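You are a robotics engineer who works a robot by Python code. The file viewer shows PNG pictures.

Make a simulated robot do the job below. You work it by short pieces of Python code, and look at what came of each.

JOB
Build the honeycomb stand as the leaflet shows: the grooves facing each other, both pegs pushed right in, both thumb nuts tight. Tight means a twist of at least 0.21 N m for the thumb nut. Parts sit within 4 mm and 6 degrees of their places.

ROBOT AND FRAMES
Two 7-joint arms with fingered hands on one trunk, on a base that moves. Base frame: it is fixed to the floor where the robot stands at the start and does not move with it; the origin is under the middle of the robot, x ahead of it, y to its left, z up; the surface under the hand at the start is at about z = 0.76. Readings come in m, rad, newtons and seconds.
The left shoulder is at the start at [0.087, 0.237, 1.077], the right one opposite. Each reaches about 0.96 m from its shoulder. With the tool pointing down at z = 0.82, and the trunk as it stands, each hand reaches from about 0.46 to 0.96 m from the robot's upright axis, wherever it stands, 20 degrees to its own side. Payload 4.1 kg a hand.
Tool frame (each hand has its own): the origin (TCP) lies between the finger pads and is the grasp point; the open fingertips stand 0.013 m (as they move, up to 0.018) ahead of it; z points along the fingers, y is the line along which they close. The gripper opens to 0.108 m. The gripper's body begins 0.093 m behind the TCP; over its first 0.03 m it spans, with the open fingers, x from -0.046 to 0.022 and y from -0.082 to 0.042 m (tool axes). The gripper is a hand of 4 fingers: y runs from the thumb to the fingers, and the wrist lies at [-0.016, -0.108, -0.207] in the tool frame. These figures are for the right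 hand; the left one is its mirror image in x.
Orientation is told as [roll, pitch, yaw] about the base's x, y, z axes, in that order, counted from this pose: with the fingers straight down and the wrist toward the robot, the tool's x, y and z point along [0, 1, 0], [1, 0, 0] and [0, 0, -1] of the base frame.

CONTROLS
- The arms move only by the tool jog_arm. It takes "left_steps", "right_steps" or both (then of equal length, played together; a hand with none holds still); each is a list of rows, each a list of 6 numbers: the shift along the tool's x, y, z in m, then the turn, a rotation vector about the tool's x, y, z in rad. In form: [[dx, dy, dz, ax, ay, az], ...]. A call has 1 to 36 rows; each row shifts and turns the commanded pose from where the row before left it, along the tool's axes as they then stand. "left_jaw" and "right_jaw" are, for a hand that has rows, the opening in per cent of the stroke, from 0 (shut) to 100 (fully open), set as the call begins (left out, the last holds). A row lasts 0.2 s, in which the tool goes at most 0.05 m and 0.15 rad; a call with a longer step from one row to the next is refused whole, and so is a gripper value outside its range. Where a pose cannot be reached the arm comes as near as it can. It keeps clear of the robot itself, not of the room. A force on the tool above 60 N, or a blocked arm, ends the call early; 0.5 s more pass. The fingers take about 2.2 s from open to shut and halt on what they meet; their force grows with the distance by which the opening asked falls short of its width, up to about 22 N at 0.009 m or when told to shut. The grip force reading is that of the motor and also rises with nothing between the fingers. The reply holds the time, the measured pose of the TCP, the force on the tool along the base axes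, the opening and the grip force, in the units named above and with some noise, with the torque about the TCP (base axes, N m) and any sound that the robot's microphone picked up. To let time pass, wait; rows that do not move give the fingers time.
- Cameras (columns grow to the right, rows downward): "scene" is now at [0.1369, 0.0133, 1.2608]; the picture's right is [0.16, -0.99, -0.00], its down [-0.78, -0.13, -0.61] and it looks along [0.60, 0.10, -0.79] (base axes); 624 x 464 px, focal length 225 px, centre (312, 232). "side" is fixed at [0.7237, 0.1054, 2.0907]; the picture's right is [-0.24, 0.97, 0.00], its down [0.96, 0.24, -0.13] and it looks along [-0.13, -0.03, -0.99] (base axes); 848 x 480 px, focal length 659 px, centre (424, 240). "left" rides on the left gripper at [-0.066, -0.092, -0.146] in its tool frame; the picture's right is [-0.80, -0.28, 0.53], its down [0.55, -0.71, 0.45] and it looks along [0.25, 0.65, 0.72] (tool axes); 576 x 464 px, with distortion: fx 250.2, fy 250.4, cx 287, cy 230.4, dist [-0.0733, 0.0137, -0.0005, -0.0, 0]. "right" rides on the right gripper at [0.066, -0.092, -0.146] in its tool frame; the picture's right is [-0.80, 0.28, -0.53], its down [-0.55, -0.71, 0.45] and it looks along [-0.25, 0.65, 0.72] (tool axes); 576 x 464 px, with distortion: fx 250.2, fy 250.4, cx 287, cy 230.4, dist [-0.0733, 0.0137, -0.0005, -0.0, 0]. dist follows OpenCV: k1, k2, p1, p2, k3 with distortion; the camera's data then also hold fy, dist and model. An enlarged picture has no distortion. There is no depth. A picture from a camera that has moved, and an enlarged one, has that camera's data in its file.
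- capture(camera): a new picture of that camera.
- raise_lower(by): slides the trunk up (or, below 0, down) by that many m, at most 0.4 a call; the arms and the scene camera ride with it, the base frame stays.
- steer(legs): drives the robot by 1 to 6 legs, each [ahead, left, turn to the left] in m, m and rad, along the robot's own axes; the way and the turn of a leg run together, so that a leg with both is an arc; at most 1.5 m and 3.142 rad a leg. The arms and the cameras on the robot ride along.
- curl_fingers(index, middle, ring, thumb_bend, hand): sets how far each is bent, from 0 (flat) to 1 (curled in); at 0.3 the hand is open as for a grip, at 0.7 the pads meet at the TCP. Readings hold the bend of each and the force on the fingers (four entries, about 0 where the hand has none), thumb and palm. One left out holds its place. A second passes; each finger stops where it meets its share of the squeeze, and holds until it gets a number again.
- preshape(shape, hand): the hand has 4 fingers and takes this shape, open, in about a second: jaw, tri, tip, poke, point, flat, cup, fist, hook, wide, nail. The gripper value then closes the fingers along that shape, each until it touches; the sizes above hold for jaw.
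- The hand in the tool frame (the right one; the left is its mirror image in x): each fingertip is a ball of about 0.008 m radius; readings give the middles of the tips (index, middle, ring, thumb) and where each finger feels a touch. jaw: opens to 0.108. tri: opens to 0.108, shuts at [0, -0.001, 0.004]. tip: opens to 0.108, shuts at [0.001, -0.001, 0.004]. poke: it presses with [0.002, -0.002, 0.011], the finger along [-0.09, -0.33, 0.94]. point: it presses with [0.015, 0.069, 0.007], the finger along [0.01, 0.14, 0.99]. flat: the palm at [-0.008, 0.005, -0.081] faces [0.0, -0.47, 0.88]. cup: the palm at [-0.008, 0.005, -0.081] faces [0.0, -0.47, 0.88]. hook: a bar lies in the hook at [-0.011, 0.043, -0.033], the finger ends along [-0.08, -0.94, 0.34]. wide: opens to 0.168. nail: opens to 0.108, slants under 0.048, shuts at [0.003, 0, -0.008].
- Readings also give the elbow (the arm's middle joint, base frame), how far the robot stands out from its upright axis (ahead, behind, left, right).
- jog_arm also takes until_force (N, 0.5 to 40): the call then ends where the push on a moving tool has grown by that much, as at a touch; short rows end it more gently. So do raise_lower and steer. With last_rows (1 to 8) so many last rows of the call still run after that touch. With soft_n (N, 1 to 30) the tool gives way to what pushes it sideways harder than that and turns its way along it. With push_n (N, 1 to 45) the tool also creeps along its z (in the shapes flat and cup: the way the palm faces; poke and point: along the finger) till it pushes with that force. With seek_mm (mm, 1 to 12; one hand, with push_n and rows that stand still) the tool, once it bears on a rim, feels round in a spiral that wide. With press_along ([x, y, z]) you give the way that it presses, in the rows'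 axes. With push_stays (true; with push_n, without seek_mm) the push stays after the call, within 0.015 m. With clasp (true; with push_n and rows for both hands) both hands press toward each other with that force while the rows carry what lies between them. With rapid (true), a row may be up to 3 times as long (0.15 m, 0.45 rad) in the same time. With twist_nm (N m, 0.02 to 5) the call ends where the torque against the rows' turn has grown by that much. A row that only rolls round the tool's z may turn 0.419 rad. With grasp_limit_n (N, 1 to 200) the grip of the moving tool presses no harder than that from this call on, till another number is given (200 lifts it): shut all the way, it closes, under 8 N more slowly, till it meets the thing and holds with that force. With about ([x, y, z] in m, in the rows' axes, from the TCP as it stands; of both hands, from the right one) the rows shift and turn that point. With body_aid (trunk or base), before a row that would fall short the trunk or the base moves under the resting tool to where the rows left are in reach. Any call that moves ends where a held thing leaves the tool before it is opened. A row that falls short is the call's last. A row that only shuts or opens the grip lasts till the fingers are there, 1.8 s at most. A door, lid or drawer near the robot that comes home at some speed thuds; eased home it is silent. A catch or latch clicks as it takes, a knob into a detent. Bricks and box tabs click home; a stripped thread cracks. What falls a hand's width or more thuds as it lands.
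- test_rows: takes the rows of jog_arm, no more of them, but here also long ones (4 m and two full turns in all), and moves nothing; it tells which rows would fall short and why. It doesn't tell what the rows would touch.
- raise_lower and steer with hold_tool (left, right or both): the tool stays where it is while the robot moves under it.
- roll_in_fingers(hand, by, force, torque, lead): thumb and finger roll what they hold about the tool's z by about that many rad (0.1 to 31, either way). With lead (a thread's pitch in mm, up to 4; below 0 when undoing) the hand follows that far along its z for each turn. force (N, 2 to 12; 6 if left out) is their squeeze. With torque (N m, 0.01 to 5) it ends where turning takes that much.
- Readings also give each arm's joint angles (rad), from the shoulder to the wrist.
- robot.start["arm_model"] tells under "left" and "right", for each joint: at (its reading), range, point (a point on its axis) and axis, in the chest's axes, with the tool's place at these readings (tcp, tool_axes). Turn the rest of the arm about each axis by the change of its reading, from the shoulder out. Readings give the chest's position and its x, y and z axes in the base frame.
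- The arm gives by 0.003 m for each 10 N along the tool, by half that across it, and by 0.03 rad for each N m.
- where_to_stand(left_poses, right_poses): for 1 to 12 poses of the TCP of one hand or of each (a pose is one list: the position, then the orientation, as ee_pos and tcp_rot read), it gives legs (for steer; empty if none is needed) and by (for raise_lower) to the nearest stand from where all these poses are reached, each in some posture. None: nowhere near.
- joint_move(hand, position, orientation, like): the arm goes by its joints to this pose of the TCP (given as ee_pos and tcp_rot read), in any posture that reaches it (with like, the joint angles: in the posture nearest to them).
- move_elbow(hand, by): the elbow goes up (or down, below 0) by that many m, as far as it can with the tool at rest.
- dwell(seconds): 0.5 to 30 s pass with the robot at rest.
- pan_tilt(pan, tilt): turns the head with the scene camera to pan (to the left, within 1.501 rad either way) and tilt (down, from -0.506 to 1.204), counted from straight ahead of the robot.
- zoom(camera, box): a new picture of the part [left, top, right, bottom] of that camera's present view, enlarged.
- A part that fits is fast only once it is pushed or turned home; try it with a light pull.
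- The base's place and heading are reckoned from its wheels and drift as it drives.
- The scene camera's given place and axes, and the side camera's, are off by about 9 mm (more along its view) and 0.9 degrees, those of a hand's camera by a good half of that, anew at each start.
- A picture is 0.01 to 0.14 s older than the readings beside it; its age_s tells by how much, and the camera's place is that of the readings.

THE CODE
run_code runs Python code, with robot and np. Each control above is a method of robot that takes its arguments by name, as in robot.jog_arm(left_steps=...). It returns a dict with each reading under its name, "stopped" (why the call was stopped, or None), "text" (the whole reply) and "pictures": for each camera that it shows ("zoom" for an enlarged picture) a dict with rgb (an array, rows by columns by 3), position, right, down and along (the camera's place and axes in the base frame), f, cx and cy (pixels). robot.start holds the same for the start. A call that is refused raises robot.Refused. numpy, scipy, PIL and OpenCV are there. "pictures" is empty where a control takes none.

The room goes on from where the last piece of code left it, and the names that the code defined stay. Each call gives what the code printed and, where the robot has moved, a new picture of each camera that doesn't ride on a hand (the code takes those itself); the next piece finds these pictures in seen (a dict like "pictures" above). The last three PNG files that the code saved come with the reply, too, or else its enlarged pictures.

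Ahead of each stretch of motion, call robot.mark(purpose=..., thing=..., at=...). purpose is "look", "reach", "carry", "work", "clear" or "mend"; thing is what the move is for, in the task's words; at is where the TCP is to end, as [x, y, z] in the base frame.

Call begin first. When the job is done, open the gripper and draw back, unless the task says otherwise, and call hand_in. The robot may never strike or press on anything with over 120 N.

Request:
begin()

```text
The code runs in /workdir/runs/start0.
time: 0.0
left_ee_pos: [0.6261, 0.2824, 1.0137]
left_tcp_rot: [0.0, 0.002, 0.0]
left_force: [0.3, 0.2, -0.1]
left_ft_torque: [-0.03, 0.02, 0.02]
left_gripper_width: 0.1077
left_grasp_force: 0.0
left_shape: jaw
left_bend: [0.3, 0.3, 0.3, 0.3]
left_finger forces: [0.0, 0.1, 0.0, 0.1, 0.0, 0.1]
left_fingertips: [[-0.0092, 0.0608, 0.0035], [0.0104, 0.0626, 0.0045], [0.0276, 0.0622, -0.0001], [0.0066, -0.0608, 0.0026]]
left_joint angles: [0.916, 0.826, -0.237, 2.129, 0.911, -2.014, 0.848]
left_elbow: [0.3726, 0.4662, 0.9598]
right_ee_pos: [0.5471, -0.1856, 1.1148]
right_tcp_rot: [-0.001, 0.002, 0.0]
right_force: [0.1, 0.7, -0.4]
right_ft_torque: [0.01, 0.02, -0.02]
right_gripper_width: 0.1074
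right_grasp_force: 0.0
right_shape: jaw
right_bend: [0.3, 0.3, 0.3, 0.3]
right_finger forces: [0.0, 0.1, 0.1, 0.0, 0.0, 0.1]
right_fingertips: [[0.0094, 0.0606, 0.0038], [-0.0102, 0.0623, 0.0039], [-0.0279, 0.0616, -0.0007], [-0.0076, -0.0608, 0.0017]]
right_joint angles: [1.545, 1.168, -0.726, 1.892, -1.744, 1.775, -2.136]
right_elbow: [0.3592, -0.4944, 1.1867]
trunk travel left (down, up): [-0.575, 0.365]
robot x, y, heading: [-0.0014, -0.0017, 0.001]
stands out: [0.707, 0.289, 0.549, 0.573]
chest position: [0.0046, -0.0001, 1.0682]
chest axes: [[1.0, 0.0, -0.0042], [0.0, 1.0, -0.0001], [0.0042, 0.0001, 1.0]]
head pan, tilt: [0.161, 0.913]
at 0 s; pictures: scene, side
```

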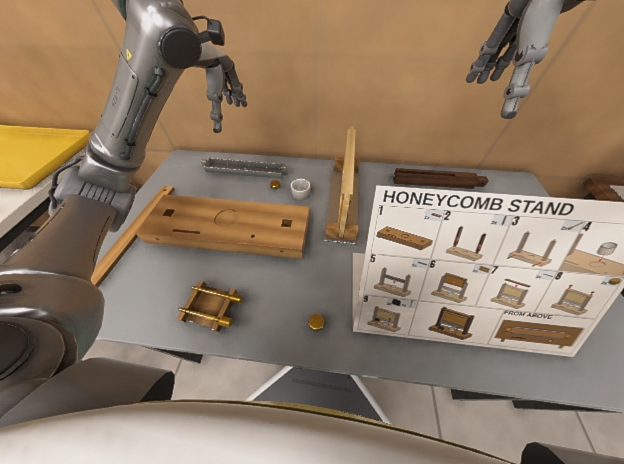

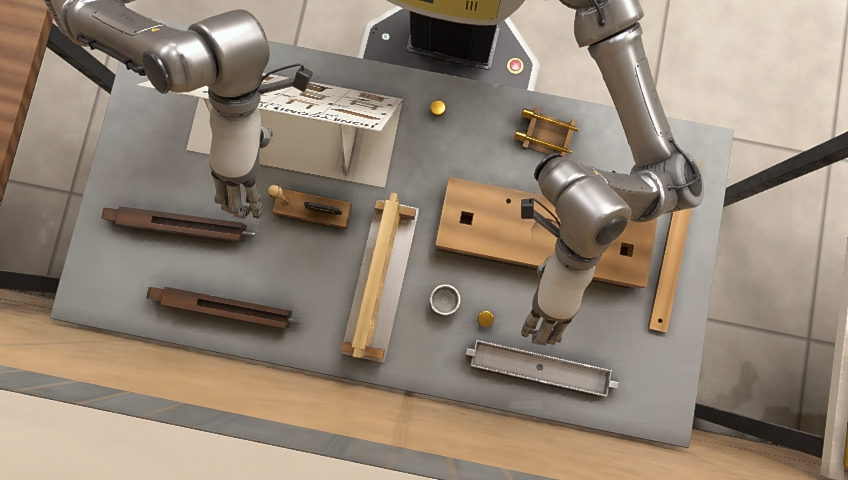

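```python
from PIL import Image
import cv2
def save(p,name):
    Image.fromarray(p['rgb'] if isinstance(p,dict) else p).save(name)
r=robot.zoom(camera='scene',box=[350,180,624,370])
p=r['pictures']['zoom']; print(p['rgb'].shape, {k:v for k,v in p.items() if k!='rgb'})
save(p,'l0.png')
print(robot.start.keys())
print(robot.start['arm_model'])
```

```text
(464, 624, 3) {'position': array([0.1369, 0.0133, 1.2608]), 'right': array([ 1.600e-01, -9.871e-01, -6.000e-04]), 'down': array([-0.7833, -0.1266, -0.6087]), 'along': array([ 0.6007,  0.0978, -0.7934]), 'f': 513.1, 'cx': -86.5, 'cy': 134.1, 'age_s': 0.033}
dict_keys(['stopped', 'text', 'time', 'left_ee_pos', 'left_tcp_rot', 'left_force', 'left_ft_torque', 'left_gripper_width', 'left_grasp_force', 'left_shape', 'left_bend', 'left_finger forces', 'left_fingertips', 'left_joint angles', 'left_elbow', 'right_ee_pos', 'right_tcp_rot', 'right_force', 'right_ft_torque', 'right_gripper_width', 'right_grasp_force', 'right_shape', 'right_bend', 'right_finger forces', 'right_fingertips', 'right_joint angles', 'right_elbow', 'trunk travel left (down, up)', 'robot x, y, heading', 'stands out', 'chest position', 'chest axes', 'head pan, tilt', 'pictures', 'arm_model'])
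{'left': {'at': [0.917, 0.82624, -0.23754, 2.13, 0.91124, -2.01498, 0.84753], 'range': [[-1.15192, 2.96706], [-0.40143, 2.56563], [-2.56563, 2.56563], [0.03491, 2.51327], [-2.86234, 2.86234], [-2.00713, 2.00713], [-3.00197, 3.00197]], 'point': [[0.0656, 0.1656, 0.0006], [0.0828, 0.2367, 0.0088], [0.1618, 0.3096, -0.0315], [0.3677, 0.4672, -0.1064], [0.42, 0.406, -0.0311], [0.5068, 0.2971, 0.1566], [0.5402, 0.2971, 0.113]], 'axis': [[0.0012, -0.9553, -0.2956], [0.6051, -0.2346, 0.7608], [-0.6878, -0.6353, 0.3512], [0.2473, -0.6599, -0.7095], [-0.2135, 0.6771, -0.7042], [-0.5953, -0.6617, -0.4557], [-0.6077, -0.0002, 0.7942]], 'slides': [False, False, False, False, False, False, False], 'tcp': [0.6165, 0.281, -0.0495], 'tool_axes': [[0.0, 1.0, 0.0003], [1.0, 0.0, 0.0074], [0.0074, 0.0003, -1.0]]}, 'right': {'at': [1.54497, 1.16745, -0.72658, 1.89159, -1.74323, 1.77517, -2.13698], 'range': [[-1.15192, 2.96706], [-0.40143, 2.56563], [-2.56563, 2.56563], [0.03491, 2.51327], [-2.86234, 2.86234], [-2.00713, 2.00713], [-3.00197, 3.00197]], 'point': [[0.0656, -0.1657, 0.0006], [0.0872, -0.2331, 0.0209], [0.1614, -0.3173, 0.0453], [0.3509, -0.4942, 0.1203], [0.4064, -0.4225, 0.1831], [0.4285, -0.2021, 0.2575], [0.4619, -0.202, 0.2138]], 'axis': [[-0.0012, -0.9554, 0.2955], [-0.0218, -0.2954, -0.9551], [0.6457, -0.7336, 0.2121], [-0.556, -0.2613, 0.789], [0.2932, 0.8266, 0.4803], [-0.6708, 0.5358, -0.5127], [0.6075, 0.0005, -0.7943]], 'slides': [False, False, False, False, False, False, False], 'tcp': [0.5382, -0.1858, 0.0513], 'tool_axes': [[-0.0008, 1.0, 0.0], [1.0, 0.0008, 0.0071], [0.0071, 0.0001, -1.0]]}}
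at 0 s; pictures: l0.png
```

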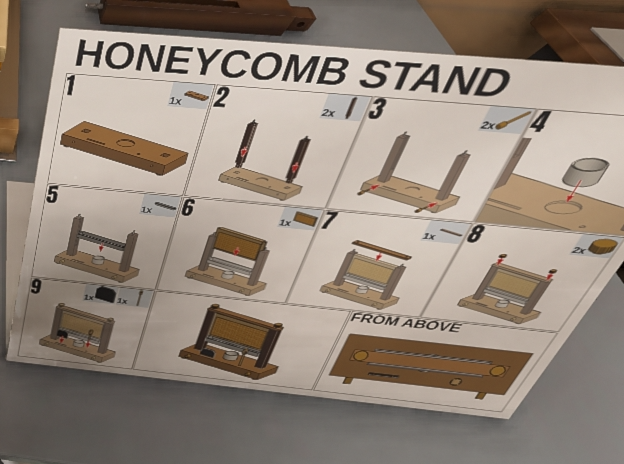

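```python
def Z(cam,box,name=None):
    r=robot.zoom(camera=cam,box=[int(b) for b in box]); p=r['pictures']['zoom']
    if name: save(p,name)
    return p
def tile(ps,name,cols=2,scale=1):
    ims=[p['rgb'] if isinstance(p,dict) else p for p in ps]
    h=max(i.shape[0] for i in ims); w=max(i.shape[1] for i in ims)
    rows=(len(ims)+cols-1)//cols
    out=np.zeros((h*rows,w*cols,3),np.uint8)
    for k,i in enumerate(ims):
        out[(k//cols)*h:(k//cols)*h+i.shape[0],(k%cols)*w:(k%cols)*w+i.shape[1]]=i
    if scale!=1: out=cv2.resize(out,None,fx=scale,fy=scale,interpolation=cv2.INTER_CUBIC)
    save(out,name)
tile([Z('scene',b) for b in ([370,205,450,265],[430,205,510,265],[495,212,575,272],[544,215,624,275])],'a.png')
tile([Z('scene',b) for b in ([360,250,440,310],[415,252,495,312],[475,258,555,318],[535,262,615,322])],'b.png')
tile([Z('scene',b) for b in ([350,290,430,350],[412,293,492,353],[480,305,590,365])],'c.png')
```

```text
at 0 s; pictures: a.png, b.png, c.png
```

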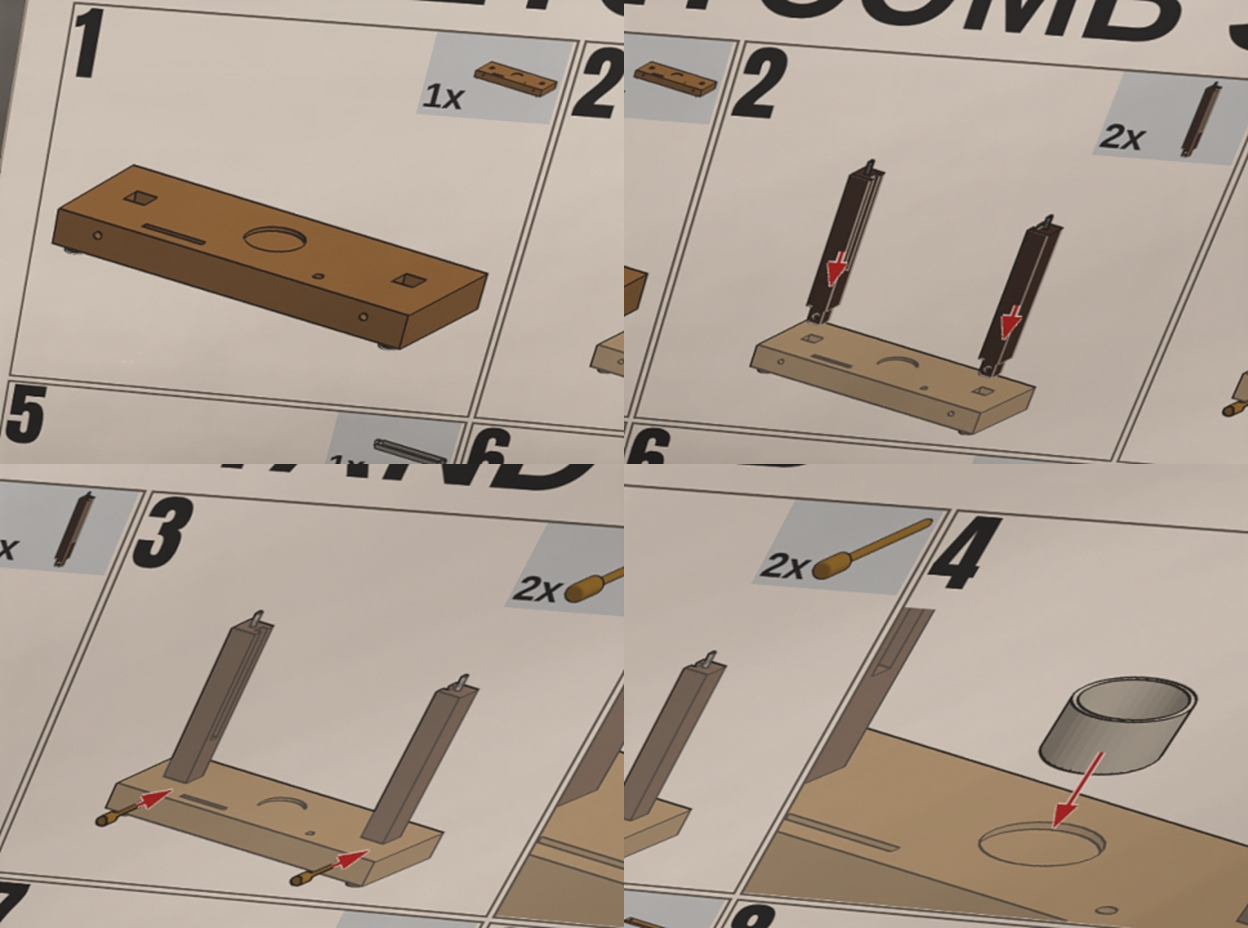

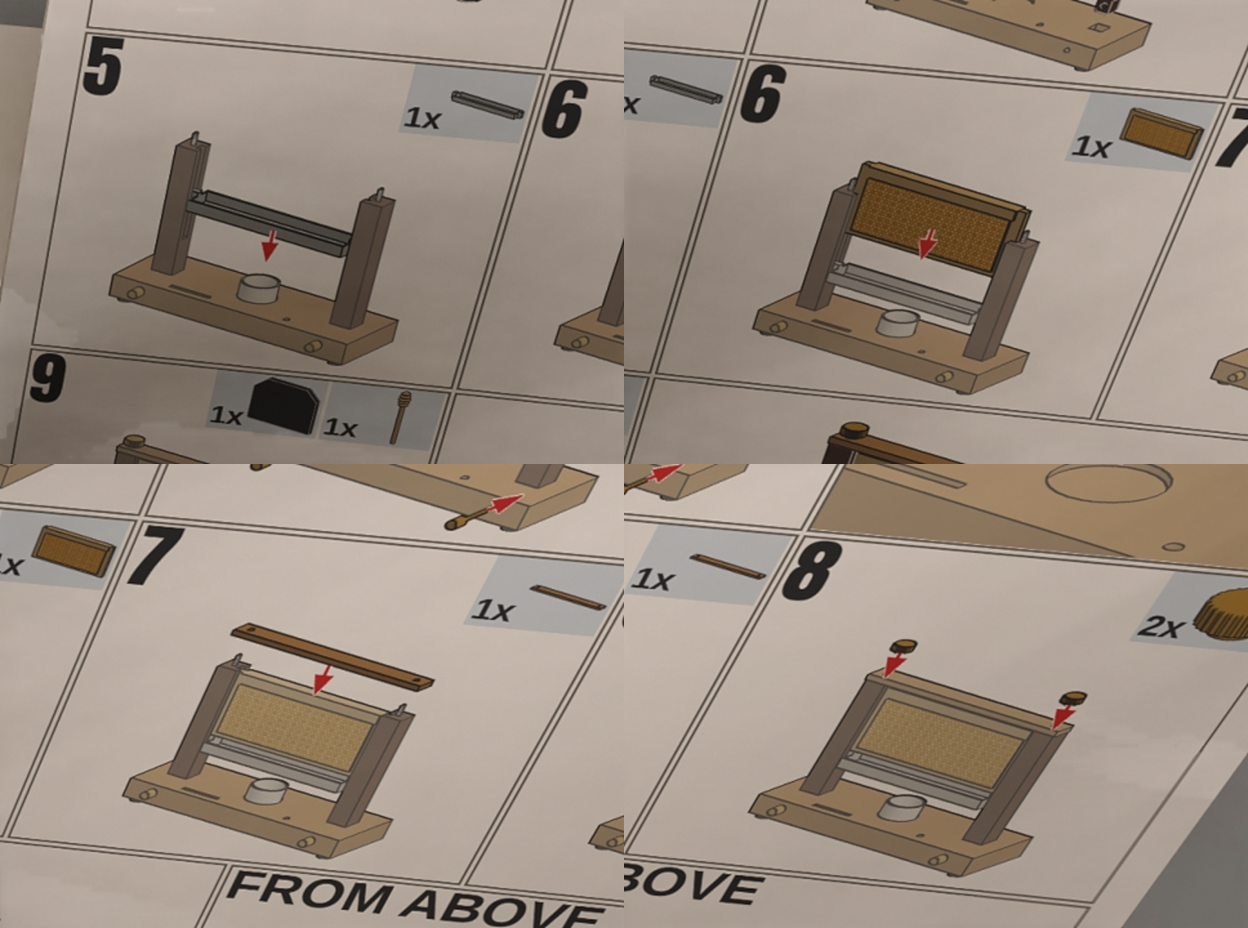

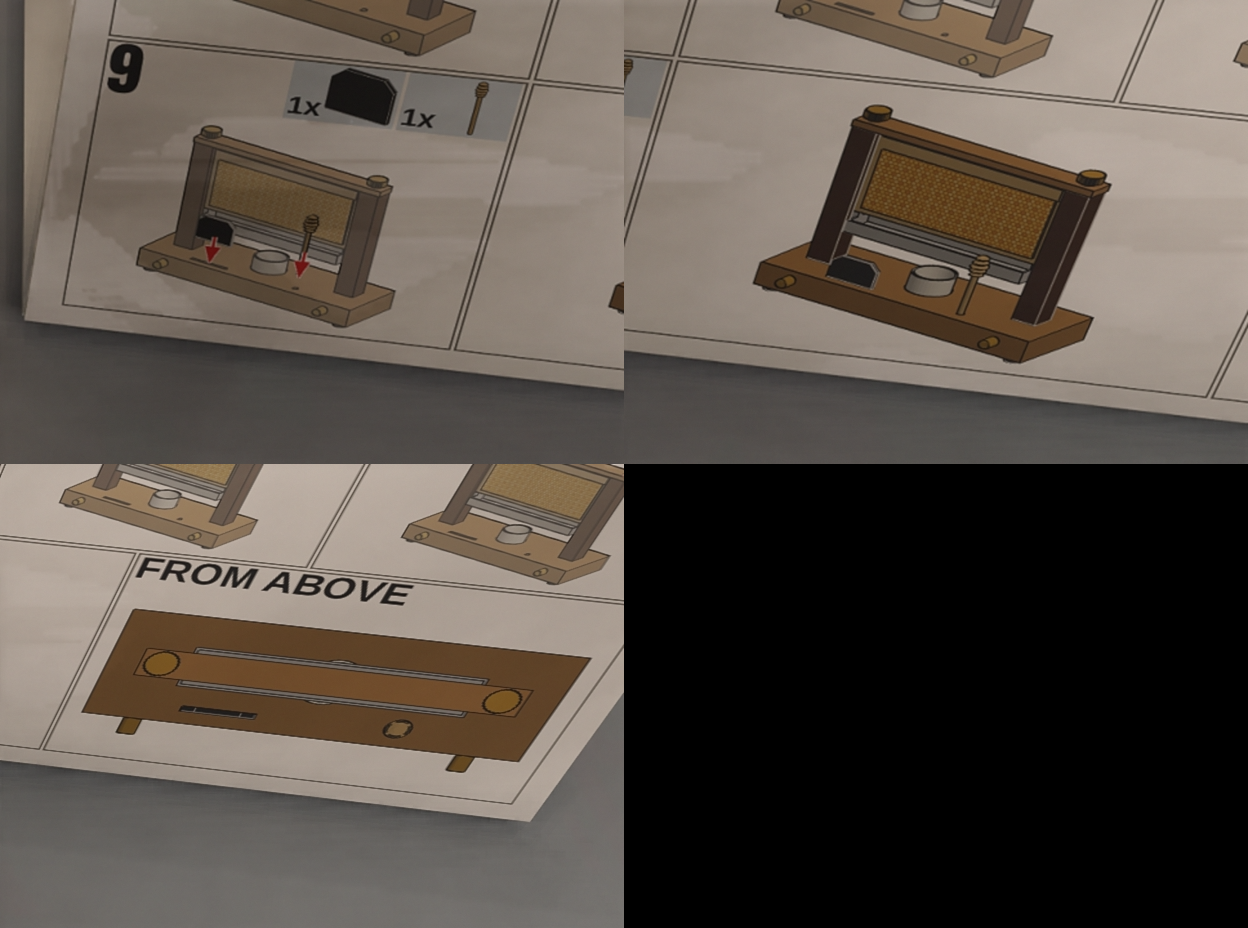

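```python
S={}
S['postA']=Z('side',[90,170,290,283]); S['postB']=Z('side',[130,255,330,368])
S['hold']=Z('side',[255,160,385,245]); S['frame']=Z('side',[250,180,520,375])
tile([S['postA'],S['postB'],S['hold'],S['frame']],'a.png')
S['base']=Z('side',[420,160,690,310]); S['pegs']=Z('side',[490,95,610,165]); S['trough']=Z('side',[455,315,635,415]); S['cup']=Z('side',[410,270,520,335])
tile([S['base'],S['pegs'],S['trough'],S['cup']],'b.png')
C={}
C['base']=Z('scene',[125,170,325,290]);C['pegs']=Z('scene',[165,265,265,340]);C['trough']=Z('scene',[195,135,320,215]);C['frame']=Z('scene',[270,120,420,250])
tile([C['base'],C['pegs'],C['trough'],C['frame']],'c.png')
```

```text
at 0 s; pictures: a.png, b.png, c.png
```

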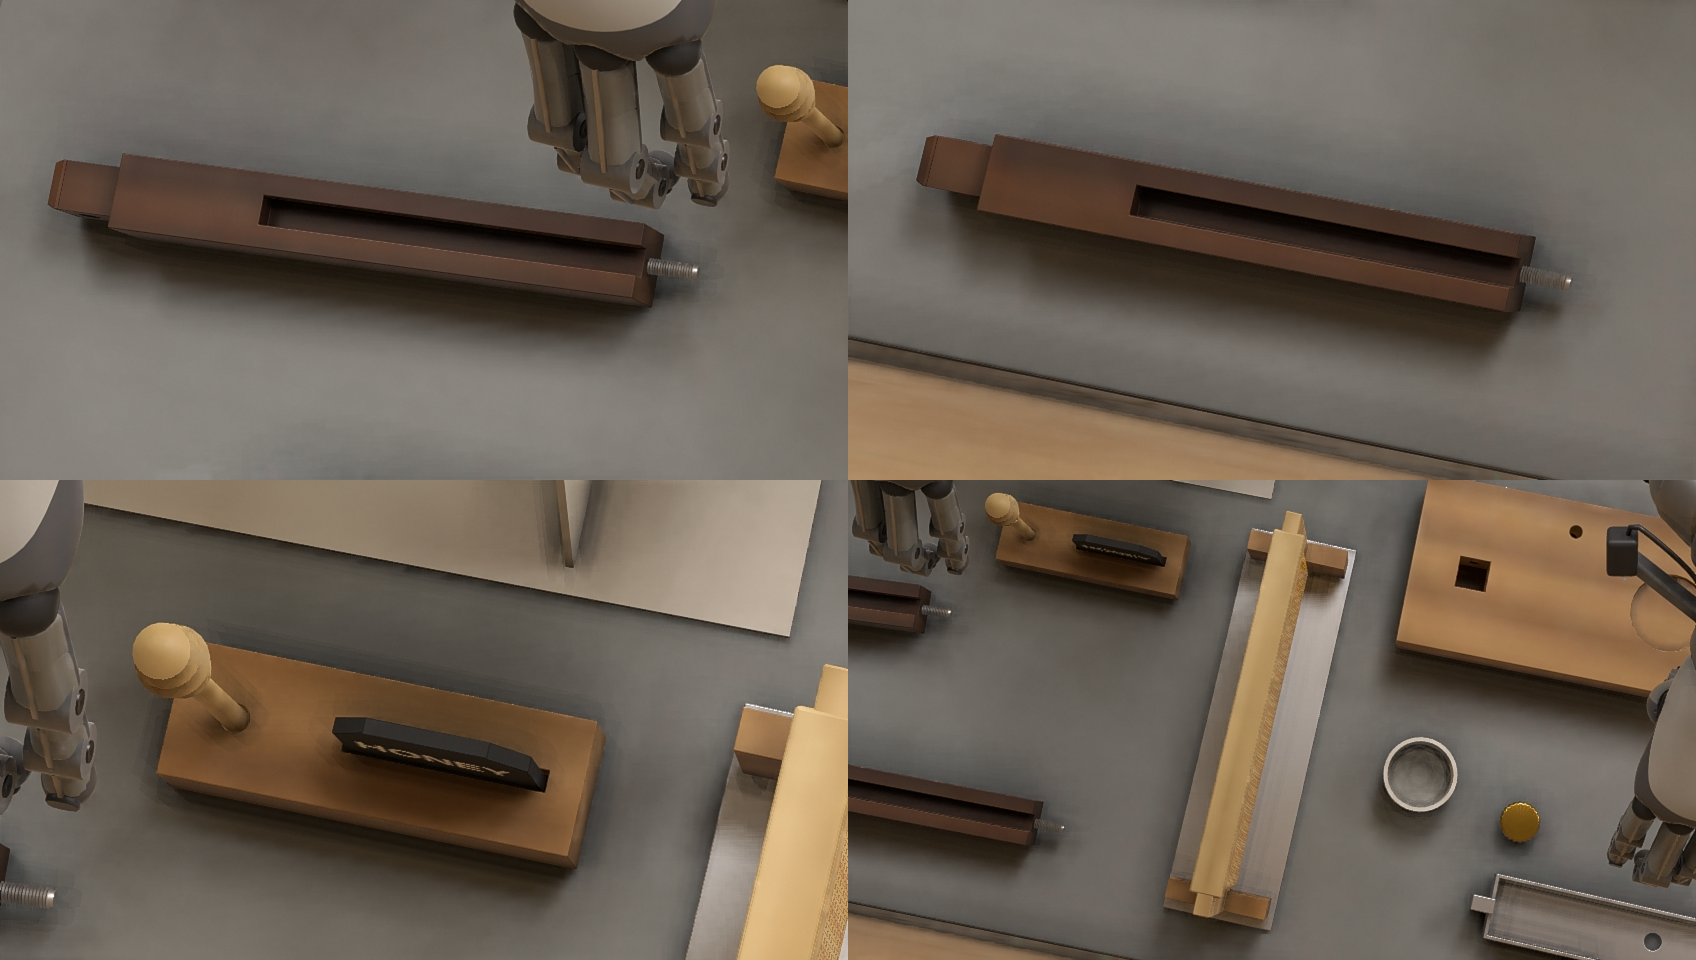

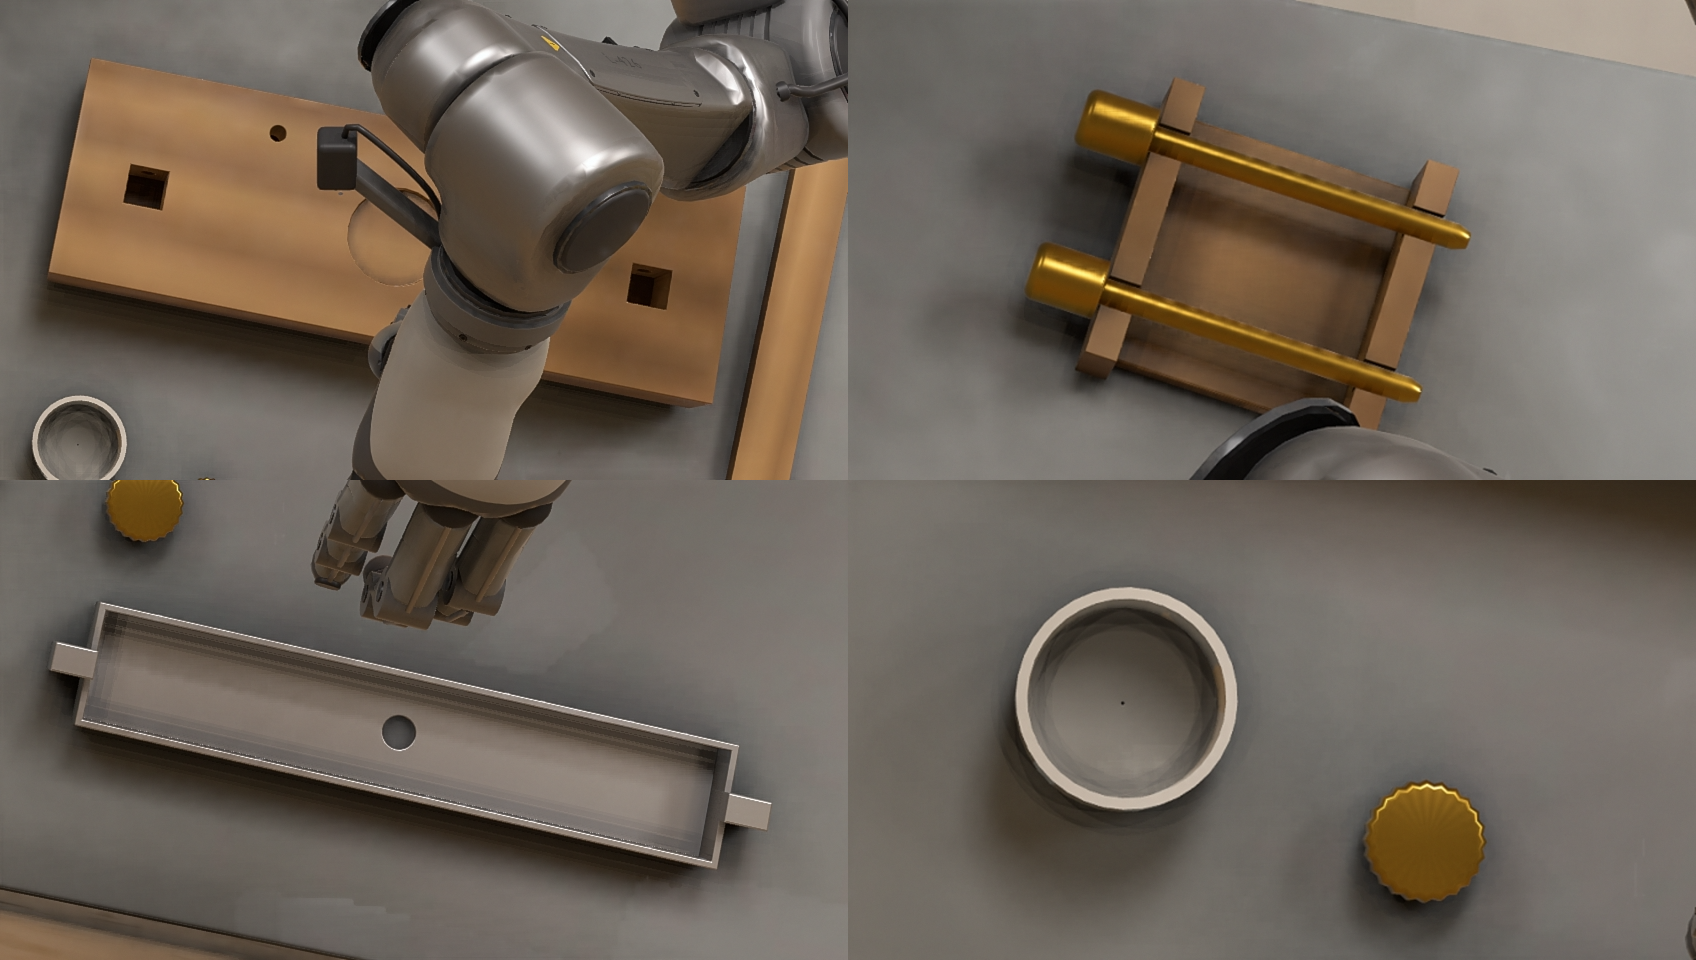

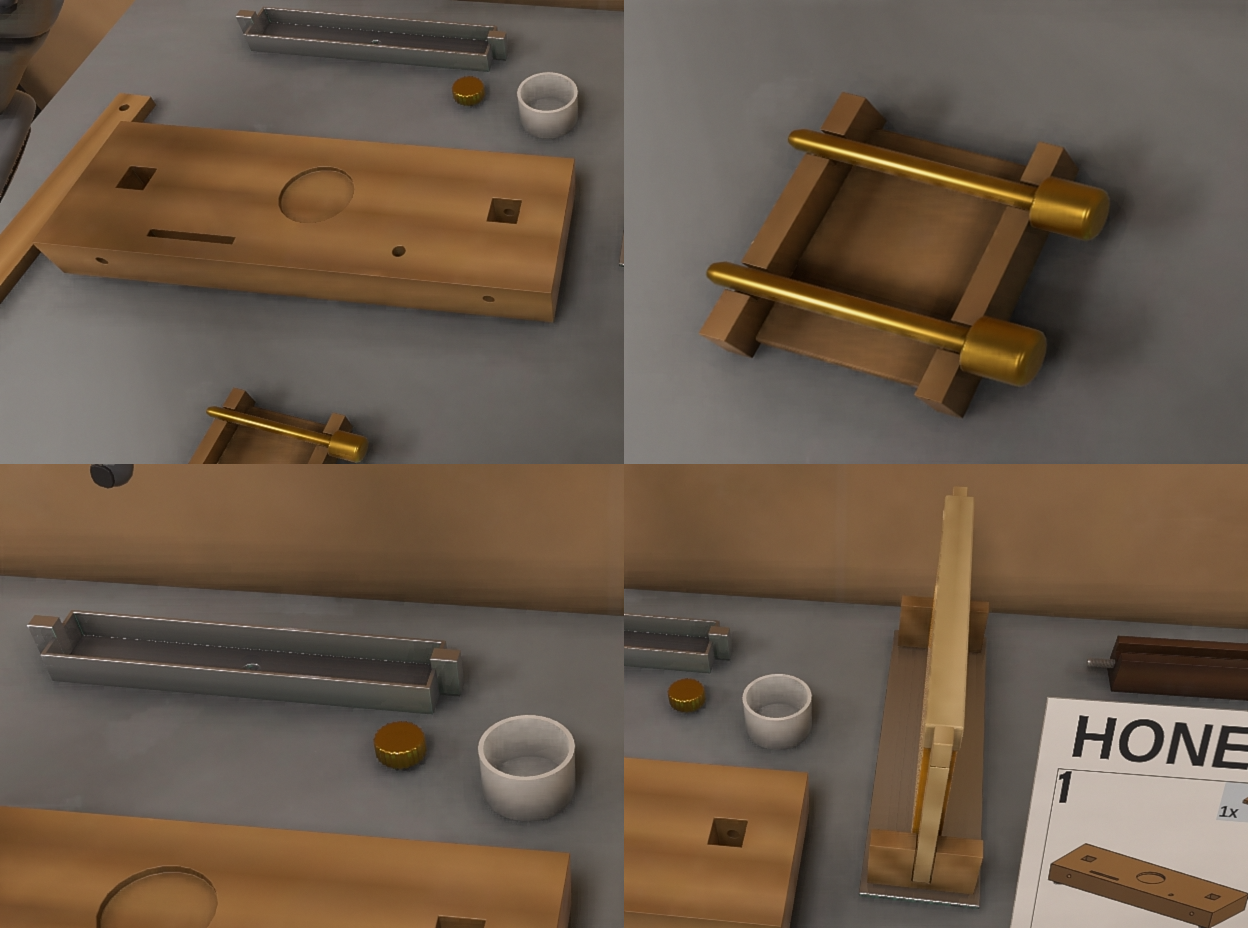

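```python
def cap(cam,name=None):
    r=robot.capture(camera=cam); p=r['pictures'][cam]
    if name: save(p,name)
    return p
L0=cap('left');R0=cap('right')
for p in (L0,R0): print({k:v for k,v in p.items() if k!='rgb'})
tile([L0,R0],'a.png',scale=1.5)
S0=cap('side');C0=cap('scene')
for p in (S0,C0): print({k:v for k,v in p.items() if k!='rgb'})
tile([S0],'b.png',cols=1,scale=2)
```

```text
{'position': array([0.5326, 0.2166, 1.1569]), 'right': array([-0.283 , -0.7979, -0.5323]), 'down': array([-0.7065,  0.5487, -0.4469]), 'along': array([ 0.6486,  0.2497, -0.719 ]), 'f': 250.2, 'cx': 287.0, 'cy': 230.4, 'fy': 250.4, 'dist': array([-0.0733,  0.0137, -0.0005, -0.    ,  0.    ]), 'model': 'radial', 'age_s': 0.024}
{'position': array([ 0.455 , -0.1182,  1.2608]), 'right': array([ 0.2836, -0.7977,  0.5322]), 'down': array([-0.7062, -0.5492, -0.4468]), 'along': array([ 0.6488, -0.2491, -0.7191]), 'f': 250.2, 'cx': 287.0, 'cy': 230.4, 'fy': 250.4, 'dist': array([-0.0733,  0.0137, -0.0005, -0.    ,  0.    ]), 'model': 'radial', 'age_s': 0.033}
{'position': array([0.7237, 0.1054, 2.0907]), 'right': array([-0.2414,  0.9704,  0.    ]), 'down': array([ 0.9622,  0.2393, -0.1303]), 'along': array([-0.1265, -0.0315, -0.9915]), 'f': 659.4, 'cx': 424.0, 'cy': 240.0, 'age_s': 0.036}
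{'position': array([0.1369, 0.0133, 1.2608]), 'right': array([ 1.600e-01, -9.871e-01, -6.000e-04]), 'down': array([-0.7833, -0.1266, -0.6087]), 'along': array([ 0.6007,  0.0978, -0.7934]), 'f': 225.3, 'cx': 312.0, 'cy': 232.0, 'age_s': 0.033}
at 0 s; pictures: a.png, b.png
```

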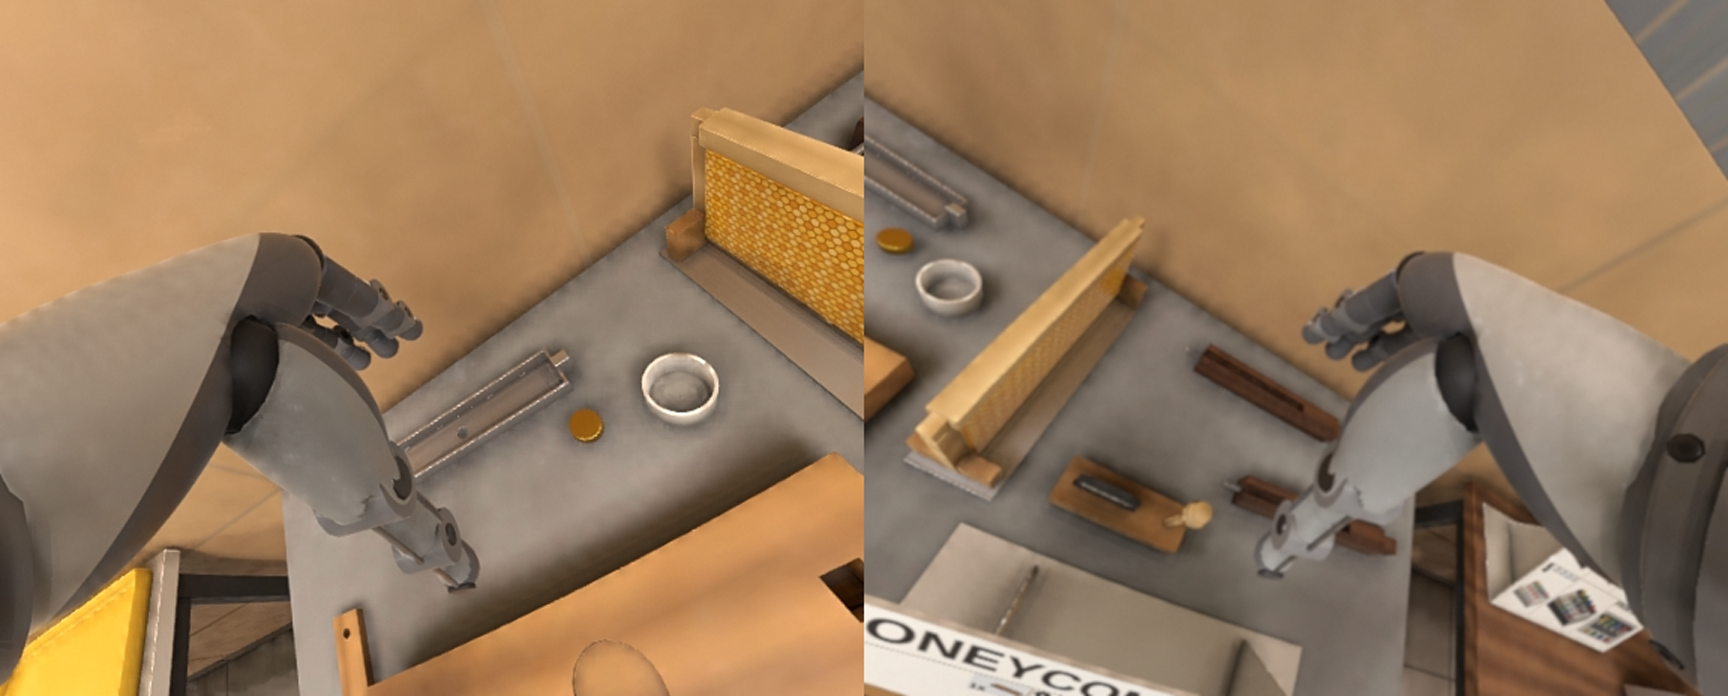

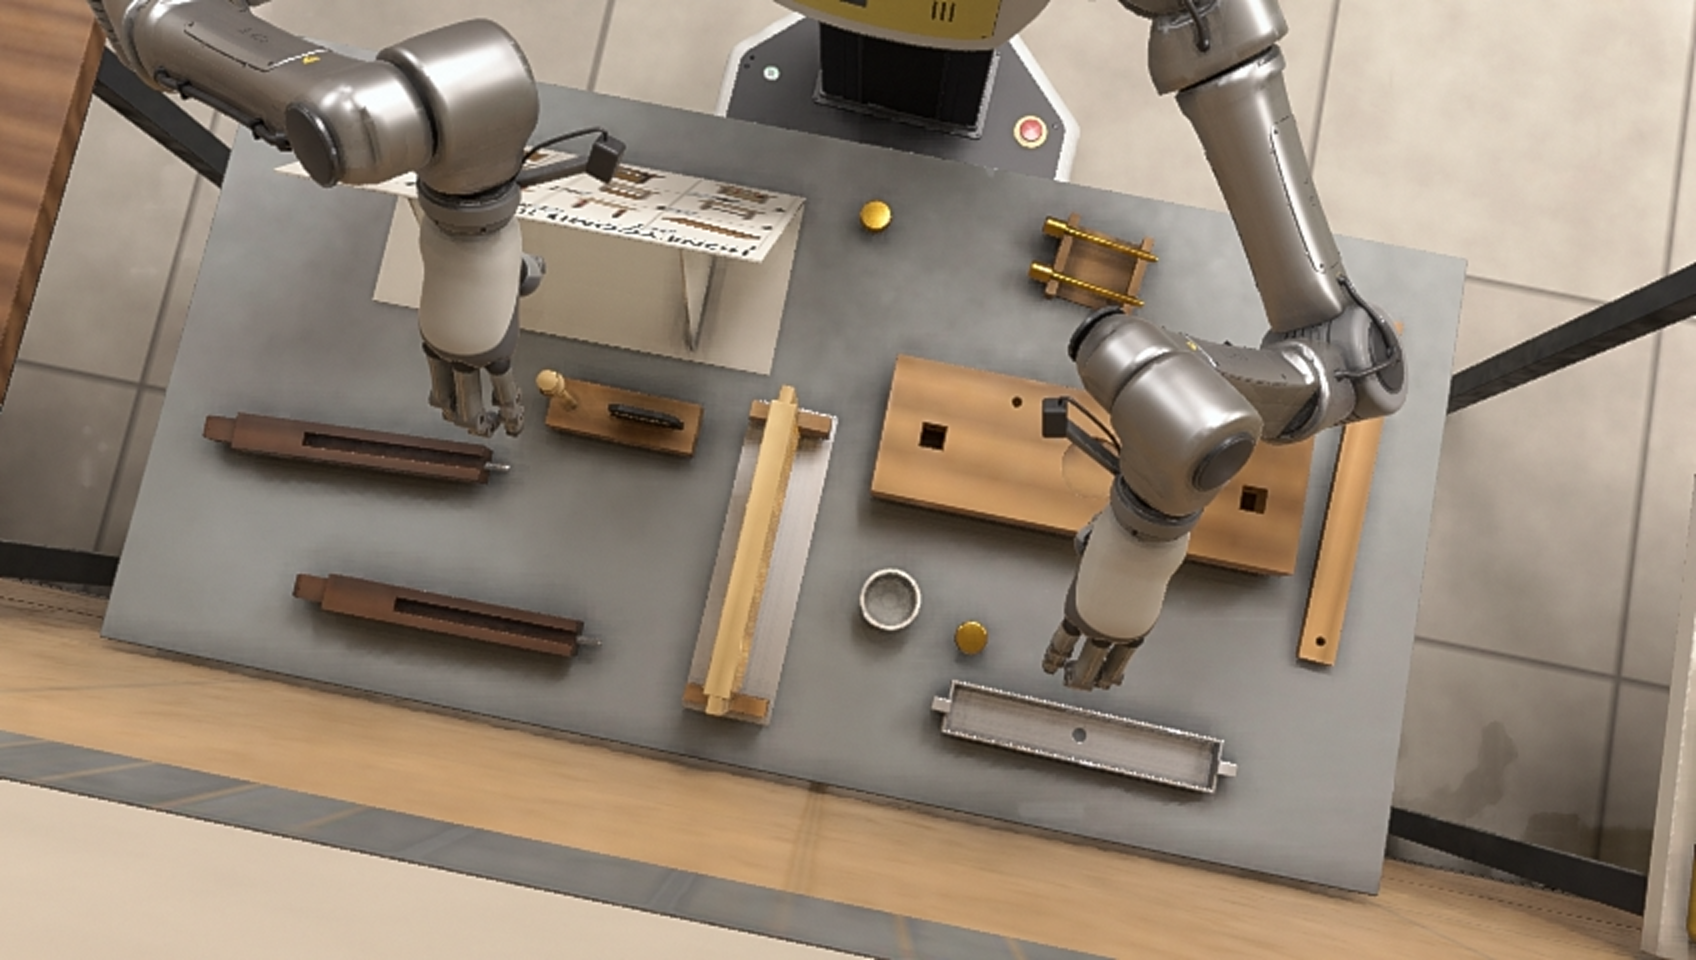

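```python
from scipy.spatial.transform import Rotation as Rot
from scipy.optimize import least_squares
np.set_printoptions(precision=4,suppress=True,linewidth=160)
def ray(p,u,v):
    if p.get('dist') is not None and 'dist' in p:
        K=np.array([[p['f'],0,p['cx']],[0,p['fy'],p['cy']],[0,0,1]])
        x,y=cv2.undistortPoints(np.array([[[u,v]]],float),K,np.array(p['dist'],float))[0,0]
    else:
        x=(u-p['cx'])/p['f']; y=(v-p['cy'])/p['f']
    d=np.array(p['right'])*x+np.array(p['down'])*y+np.array(p['along'])
    return np.array(p['position']),d/np.linalg.norm(d)
def onz(p,u,v,z):
    o,d=ray(p,u,v); return o+d*(z-o[2])/d[2]
def tri(obs):
    A=np.zeros((3,3));b=np.zeros(3);rs=[]
    for p,u,v in obs:
        o,d=ray(p,u,v);M=np.eye(3)-np.outer(d,d);A+=M;b+=M@o;rs.append((o,M))
    X=np.linalg.solve(A,b)
    return X,[round(float(np.linalg.norm(M@(X-o))),4) for o,M in rs]
print('hole R',tri([(S['base'],146,187),(C['base'],504,211)]))
print('hole L',tri([(S['base'],650,286),(C['base'],136,178)]))
print('dip hole',tri([(S['base'],278,133),(C['base'],398.5,251)]))
print('corner nr',tri([(S['base'],92,58),(C['base'],558,293)]))
print('corner fr',tri([(S['base'],48,272),(C['base'],574,158)]))
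print('corner fl',tri([(S['base'],712,403),(C['base'],121,122)]))
print('cup',tri([(S['cup'],1126-848,699-480),(C['trough'],527,744-464)]))
print('nut',tri([(S['cup'],1425-848,842-480),(C['trough'],400,738-464)]))
for n,(u,v) in dict(tl=(52,318),tr=(690,446),nr=(733,130)).items(): print(n,onz(S0,u,v,0.76))
for k,pts in dict(postA=[(52,185),(116,191),(638,261),(698,270)],postB=[(922-848,160),(986-848,173),(1514-848,272),(1571-848,282)]).items():
    print(k,[onz(S[k],u,v,0.79) for u,v in pts])
print('leaflet top',onz(S0,381,131,0.95),onz(S0,139,85,0.95), 'base',onz(S0,402,99,0.76),onz(S0,384,187,0.76),onz(S0,187,150,0.76))
print(tri([(S0,381,131),(C0,376,186)]),tri([(S0,402,99),(C0,353,330)]))
```

```text
hole R (array([0.4973, 0.1372, 0.8087]), [0.0019, 0.0019])
hole L (array([0.4812, 0.4567, 0.8115]), [0.0033, 0.0033])
dip hole (array([0.4433, 0.2103, 0.8091]), [0.0025, 0.0025])
corner nr (array([0.4253, 0.0815, 0.8061]), [0.0014, 0.0014])
corner fr (array([0.5648, 0.0899, 0.8108]), [0.0014, 0.0014])
corner fl (array([0.5434, 0.5084, 0.8114]), [0.0031, 0.0031])
cup (array([0.6627, 0.1337, 0.7989]), [0.0008, 0.0008])
nut (array([0.6793, 0.2212, 0.7779]), [0.0012, 0.0012])
tl [ 0.8869 -0.6223  0.76  ]
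tr [0.8226 0.6658 0.76  ]
nr [0.1746 0.6314 0.76  ]
postA [array([ 0.6613, -0.5733,  0.79  ]), array([ 0.6567, -0.5431,  0.79  ]), array([ 0.6294, -0.295 ,  0.79  ]), array([ 0.6267, -0.2665,  0.79  ])]
postB [array([ 0.7906, -0.4391,  0.79  ]), array([ 0.7892, -0.4085,  0.79  ]), array([ 0.7741, -0.1585,  0.79  ]), array([ 0.7721, -0.1317,  0.79  ])]
leaflet top [ 0.4064 -0.0526  0.95  ] [ 0.4289 -0.4967  0.95  ] base [ 0.276  -0.0535  0.76  ] [ 0.4671 -0.0433  0.76  ] [ 0.4899 -0.4589  0.76  ]
(array([ 0.4261, -0.0429,  1.0207]), [0.0001, 0.0001]) (array([ 0.2748, -0.053 ,  0.7562]), [0.001, 0.001])
at 0 s; pictures: none, as the robot has not moved
```

```python
import time
S['b1']=Z('side',[420,170,561,250]); S['b2']=Z('side',[425,215,566,295]);S['b3']=Z('side',[570,215,711,295]); S['bar']=Z('side',[570,270,711,350])
tile([S['b1'],S['b2'],S['b3'],S['bar']],'a.png')
C['b1']=Z('scene',[128,180,232,257]); C['b2']=Z('scene',[218,190,322,267]); C['lf']=Z('scene',[180,65,284,142]); C['rf']=Z('scene',[450,45,554,122])
tile([C['b1'],C['b2'],C['lf'],C['rf']],'b.png')
Lz={};Rz={}
Lz['a']=Z('left',[376,200,576,361]);Lz['b']=Z('left',[376,290,576,451]);Lz['c']=Z('left',[200,303,400,464]);Lz['d']=Z('left',[200,160,400,321])
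Rz['a']=Z('right',[0,110,200,271]);Rz['b']=Z('right',[110,270,310,431])
tile([Lz['a'],Lz['b'],Lz['c'],Lz['d'],Rz['a'],Rz['b']],'c.png',cols=3)
print(Lz['a']['rgb'].shape)
```

```text
(461, 576, 3)
at 0 s; pictures: a.png, b.png, c.png
```

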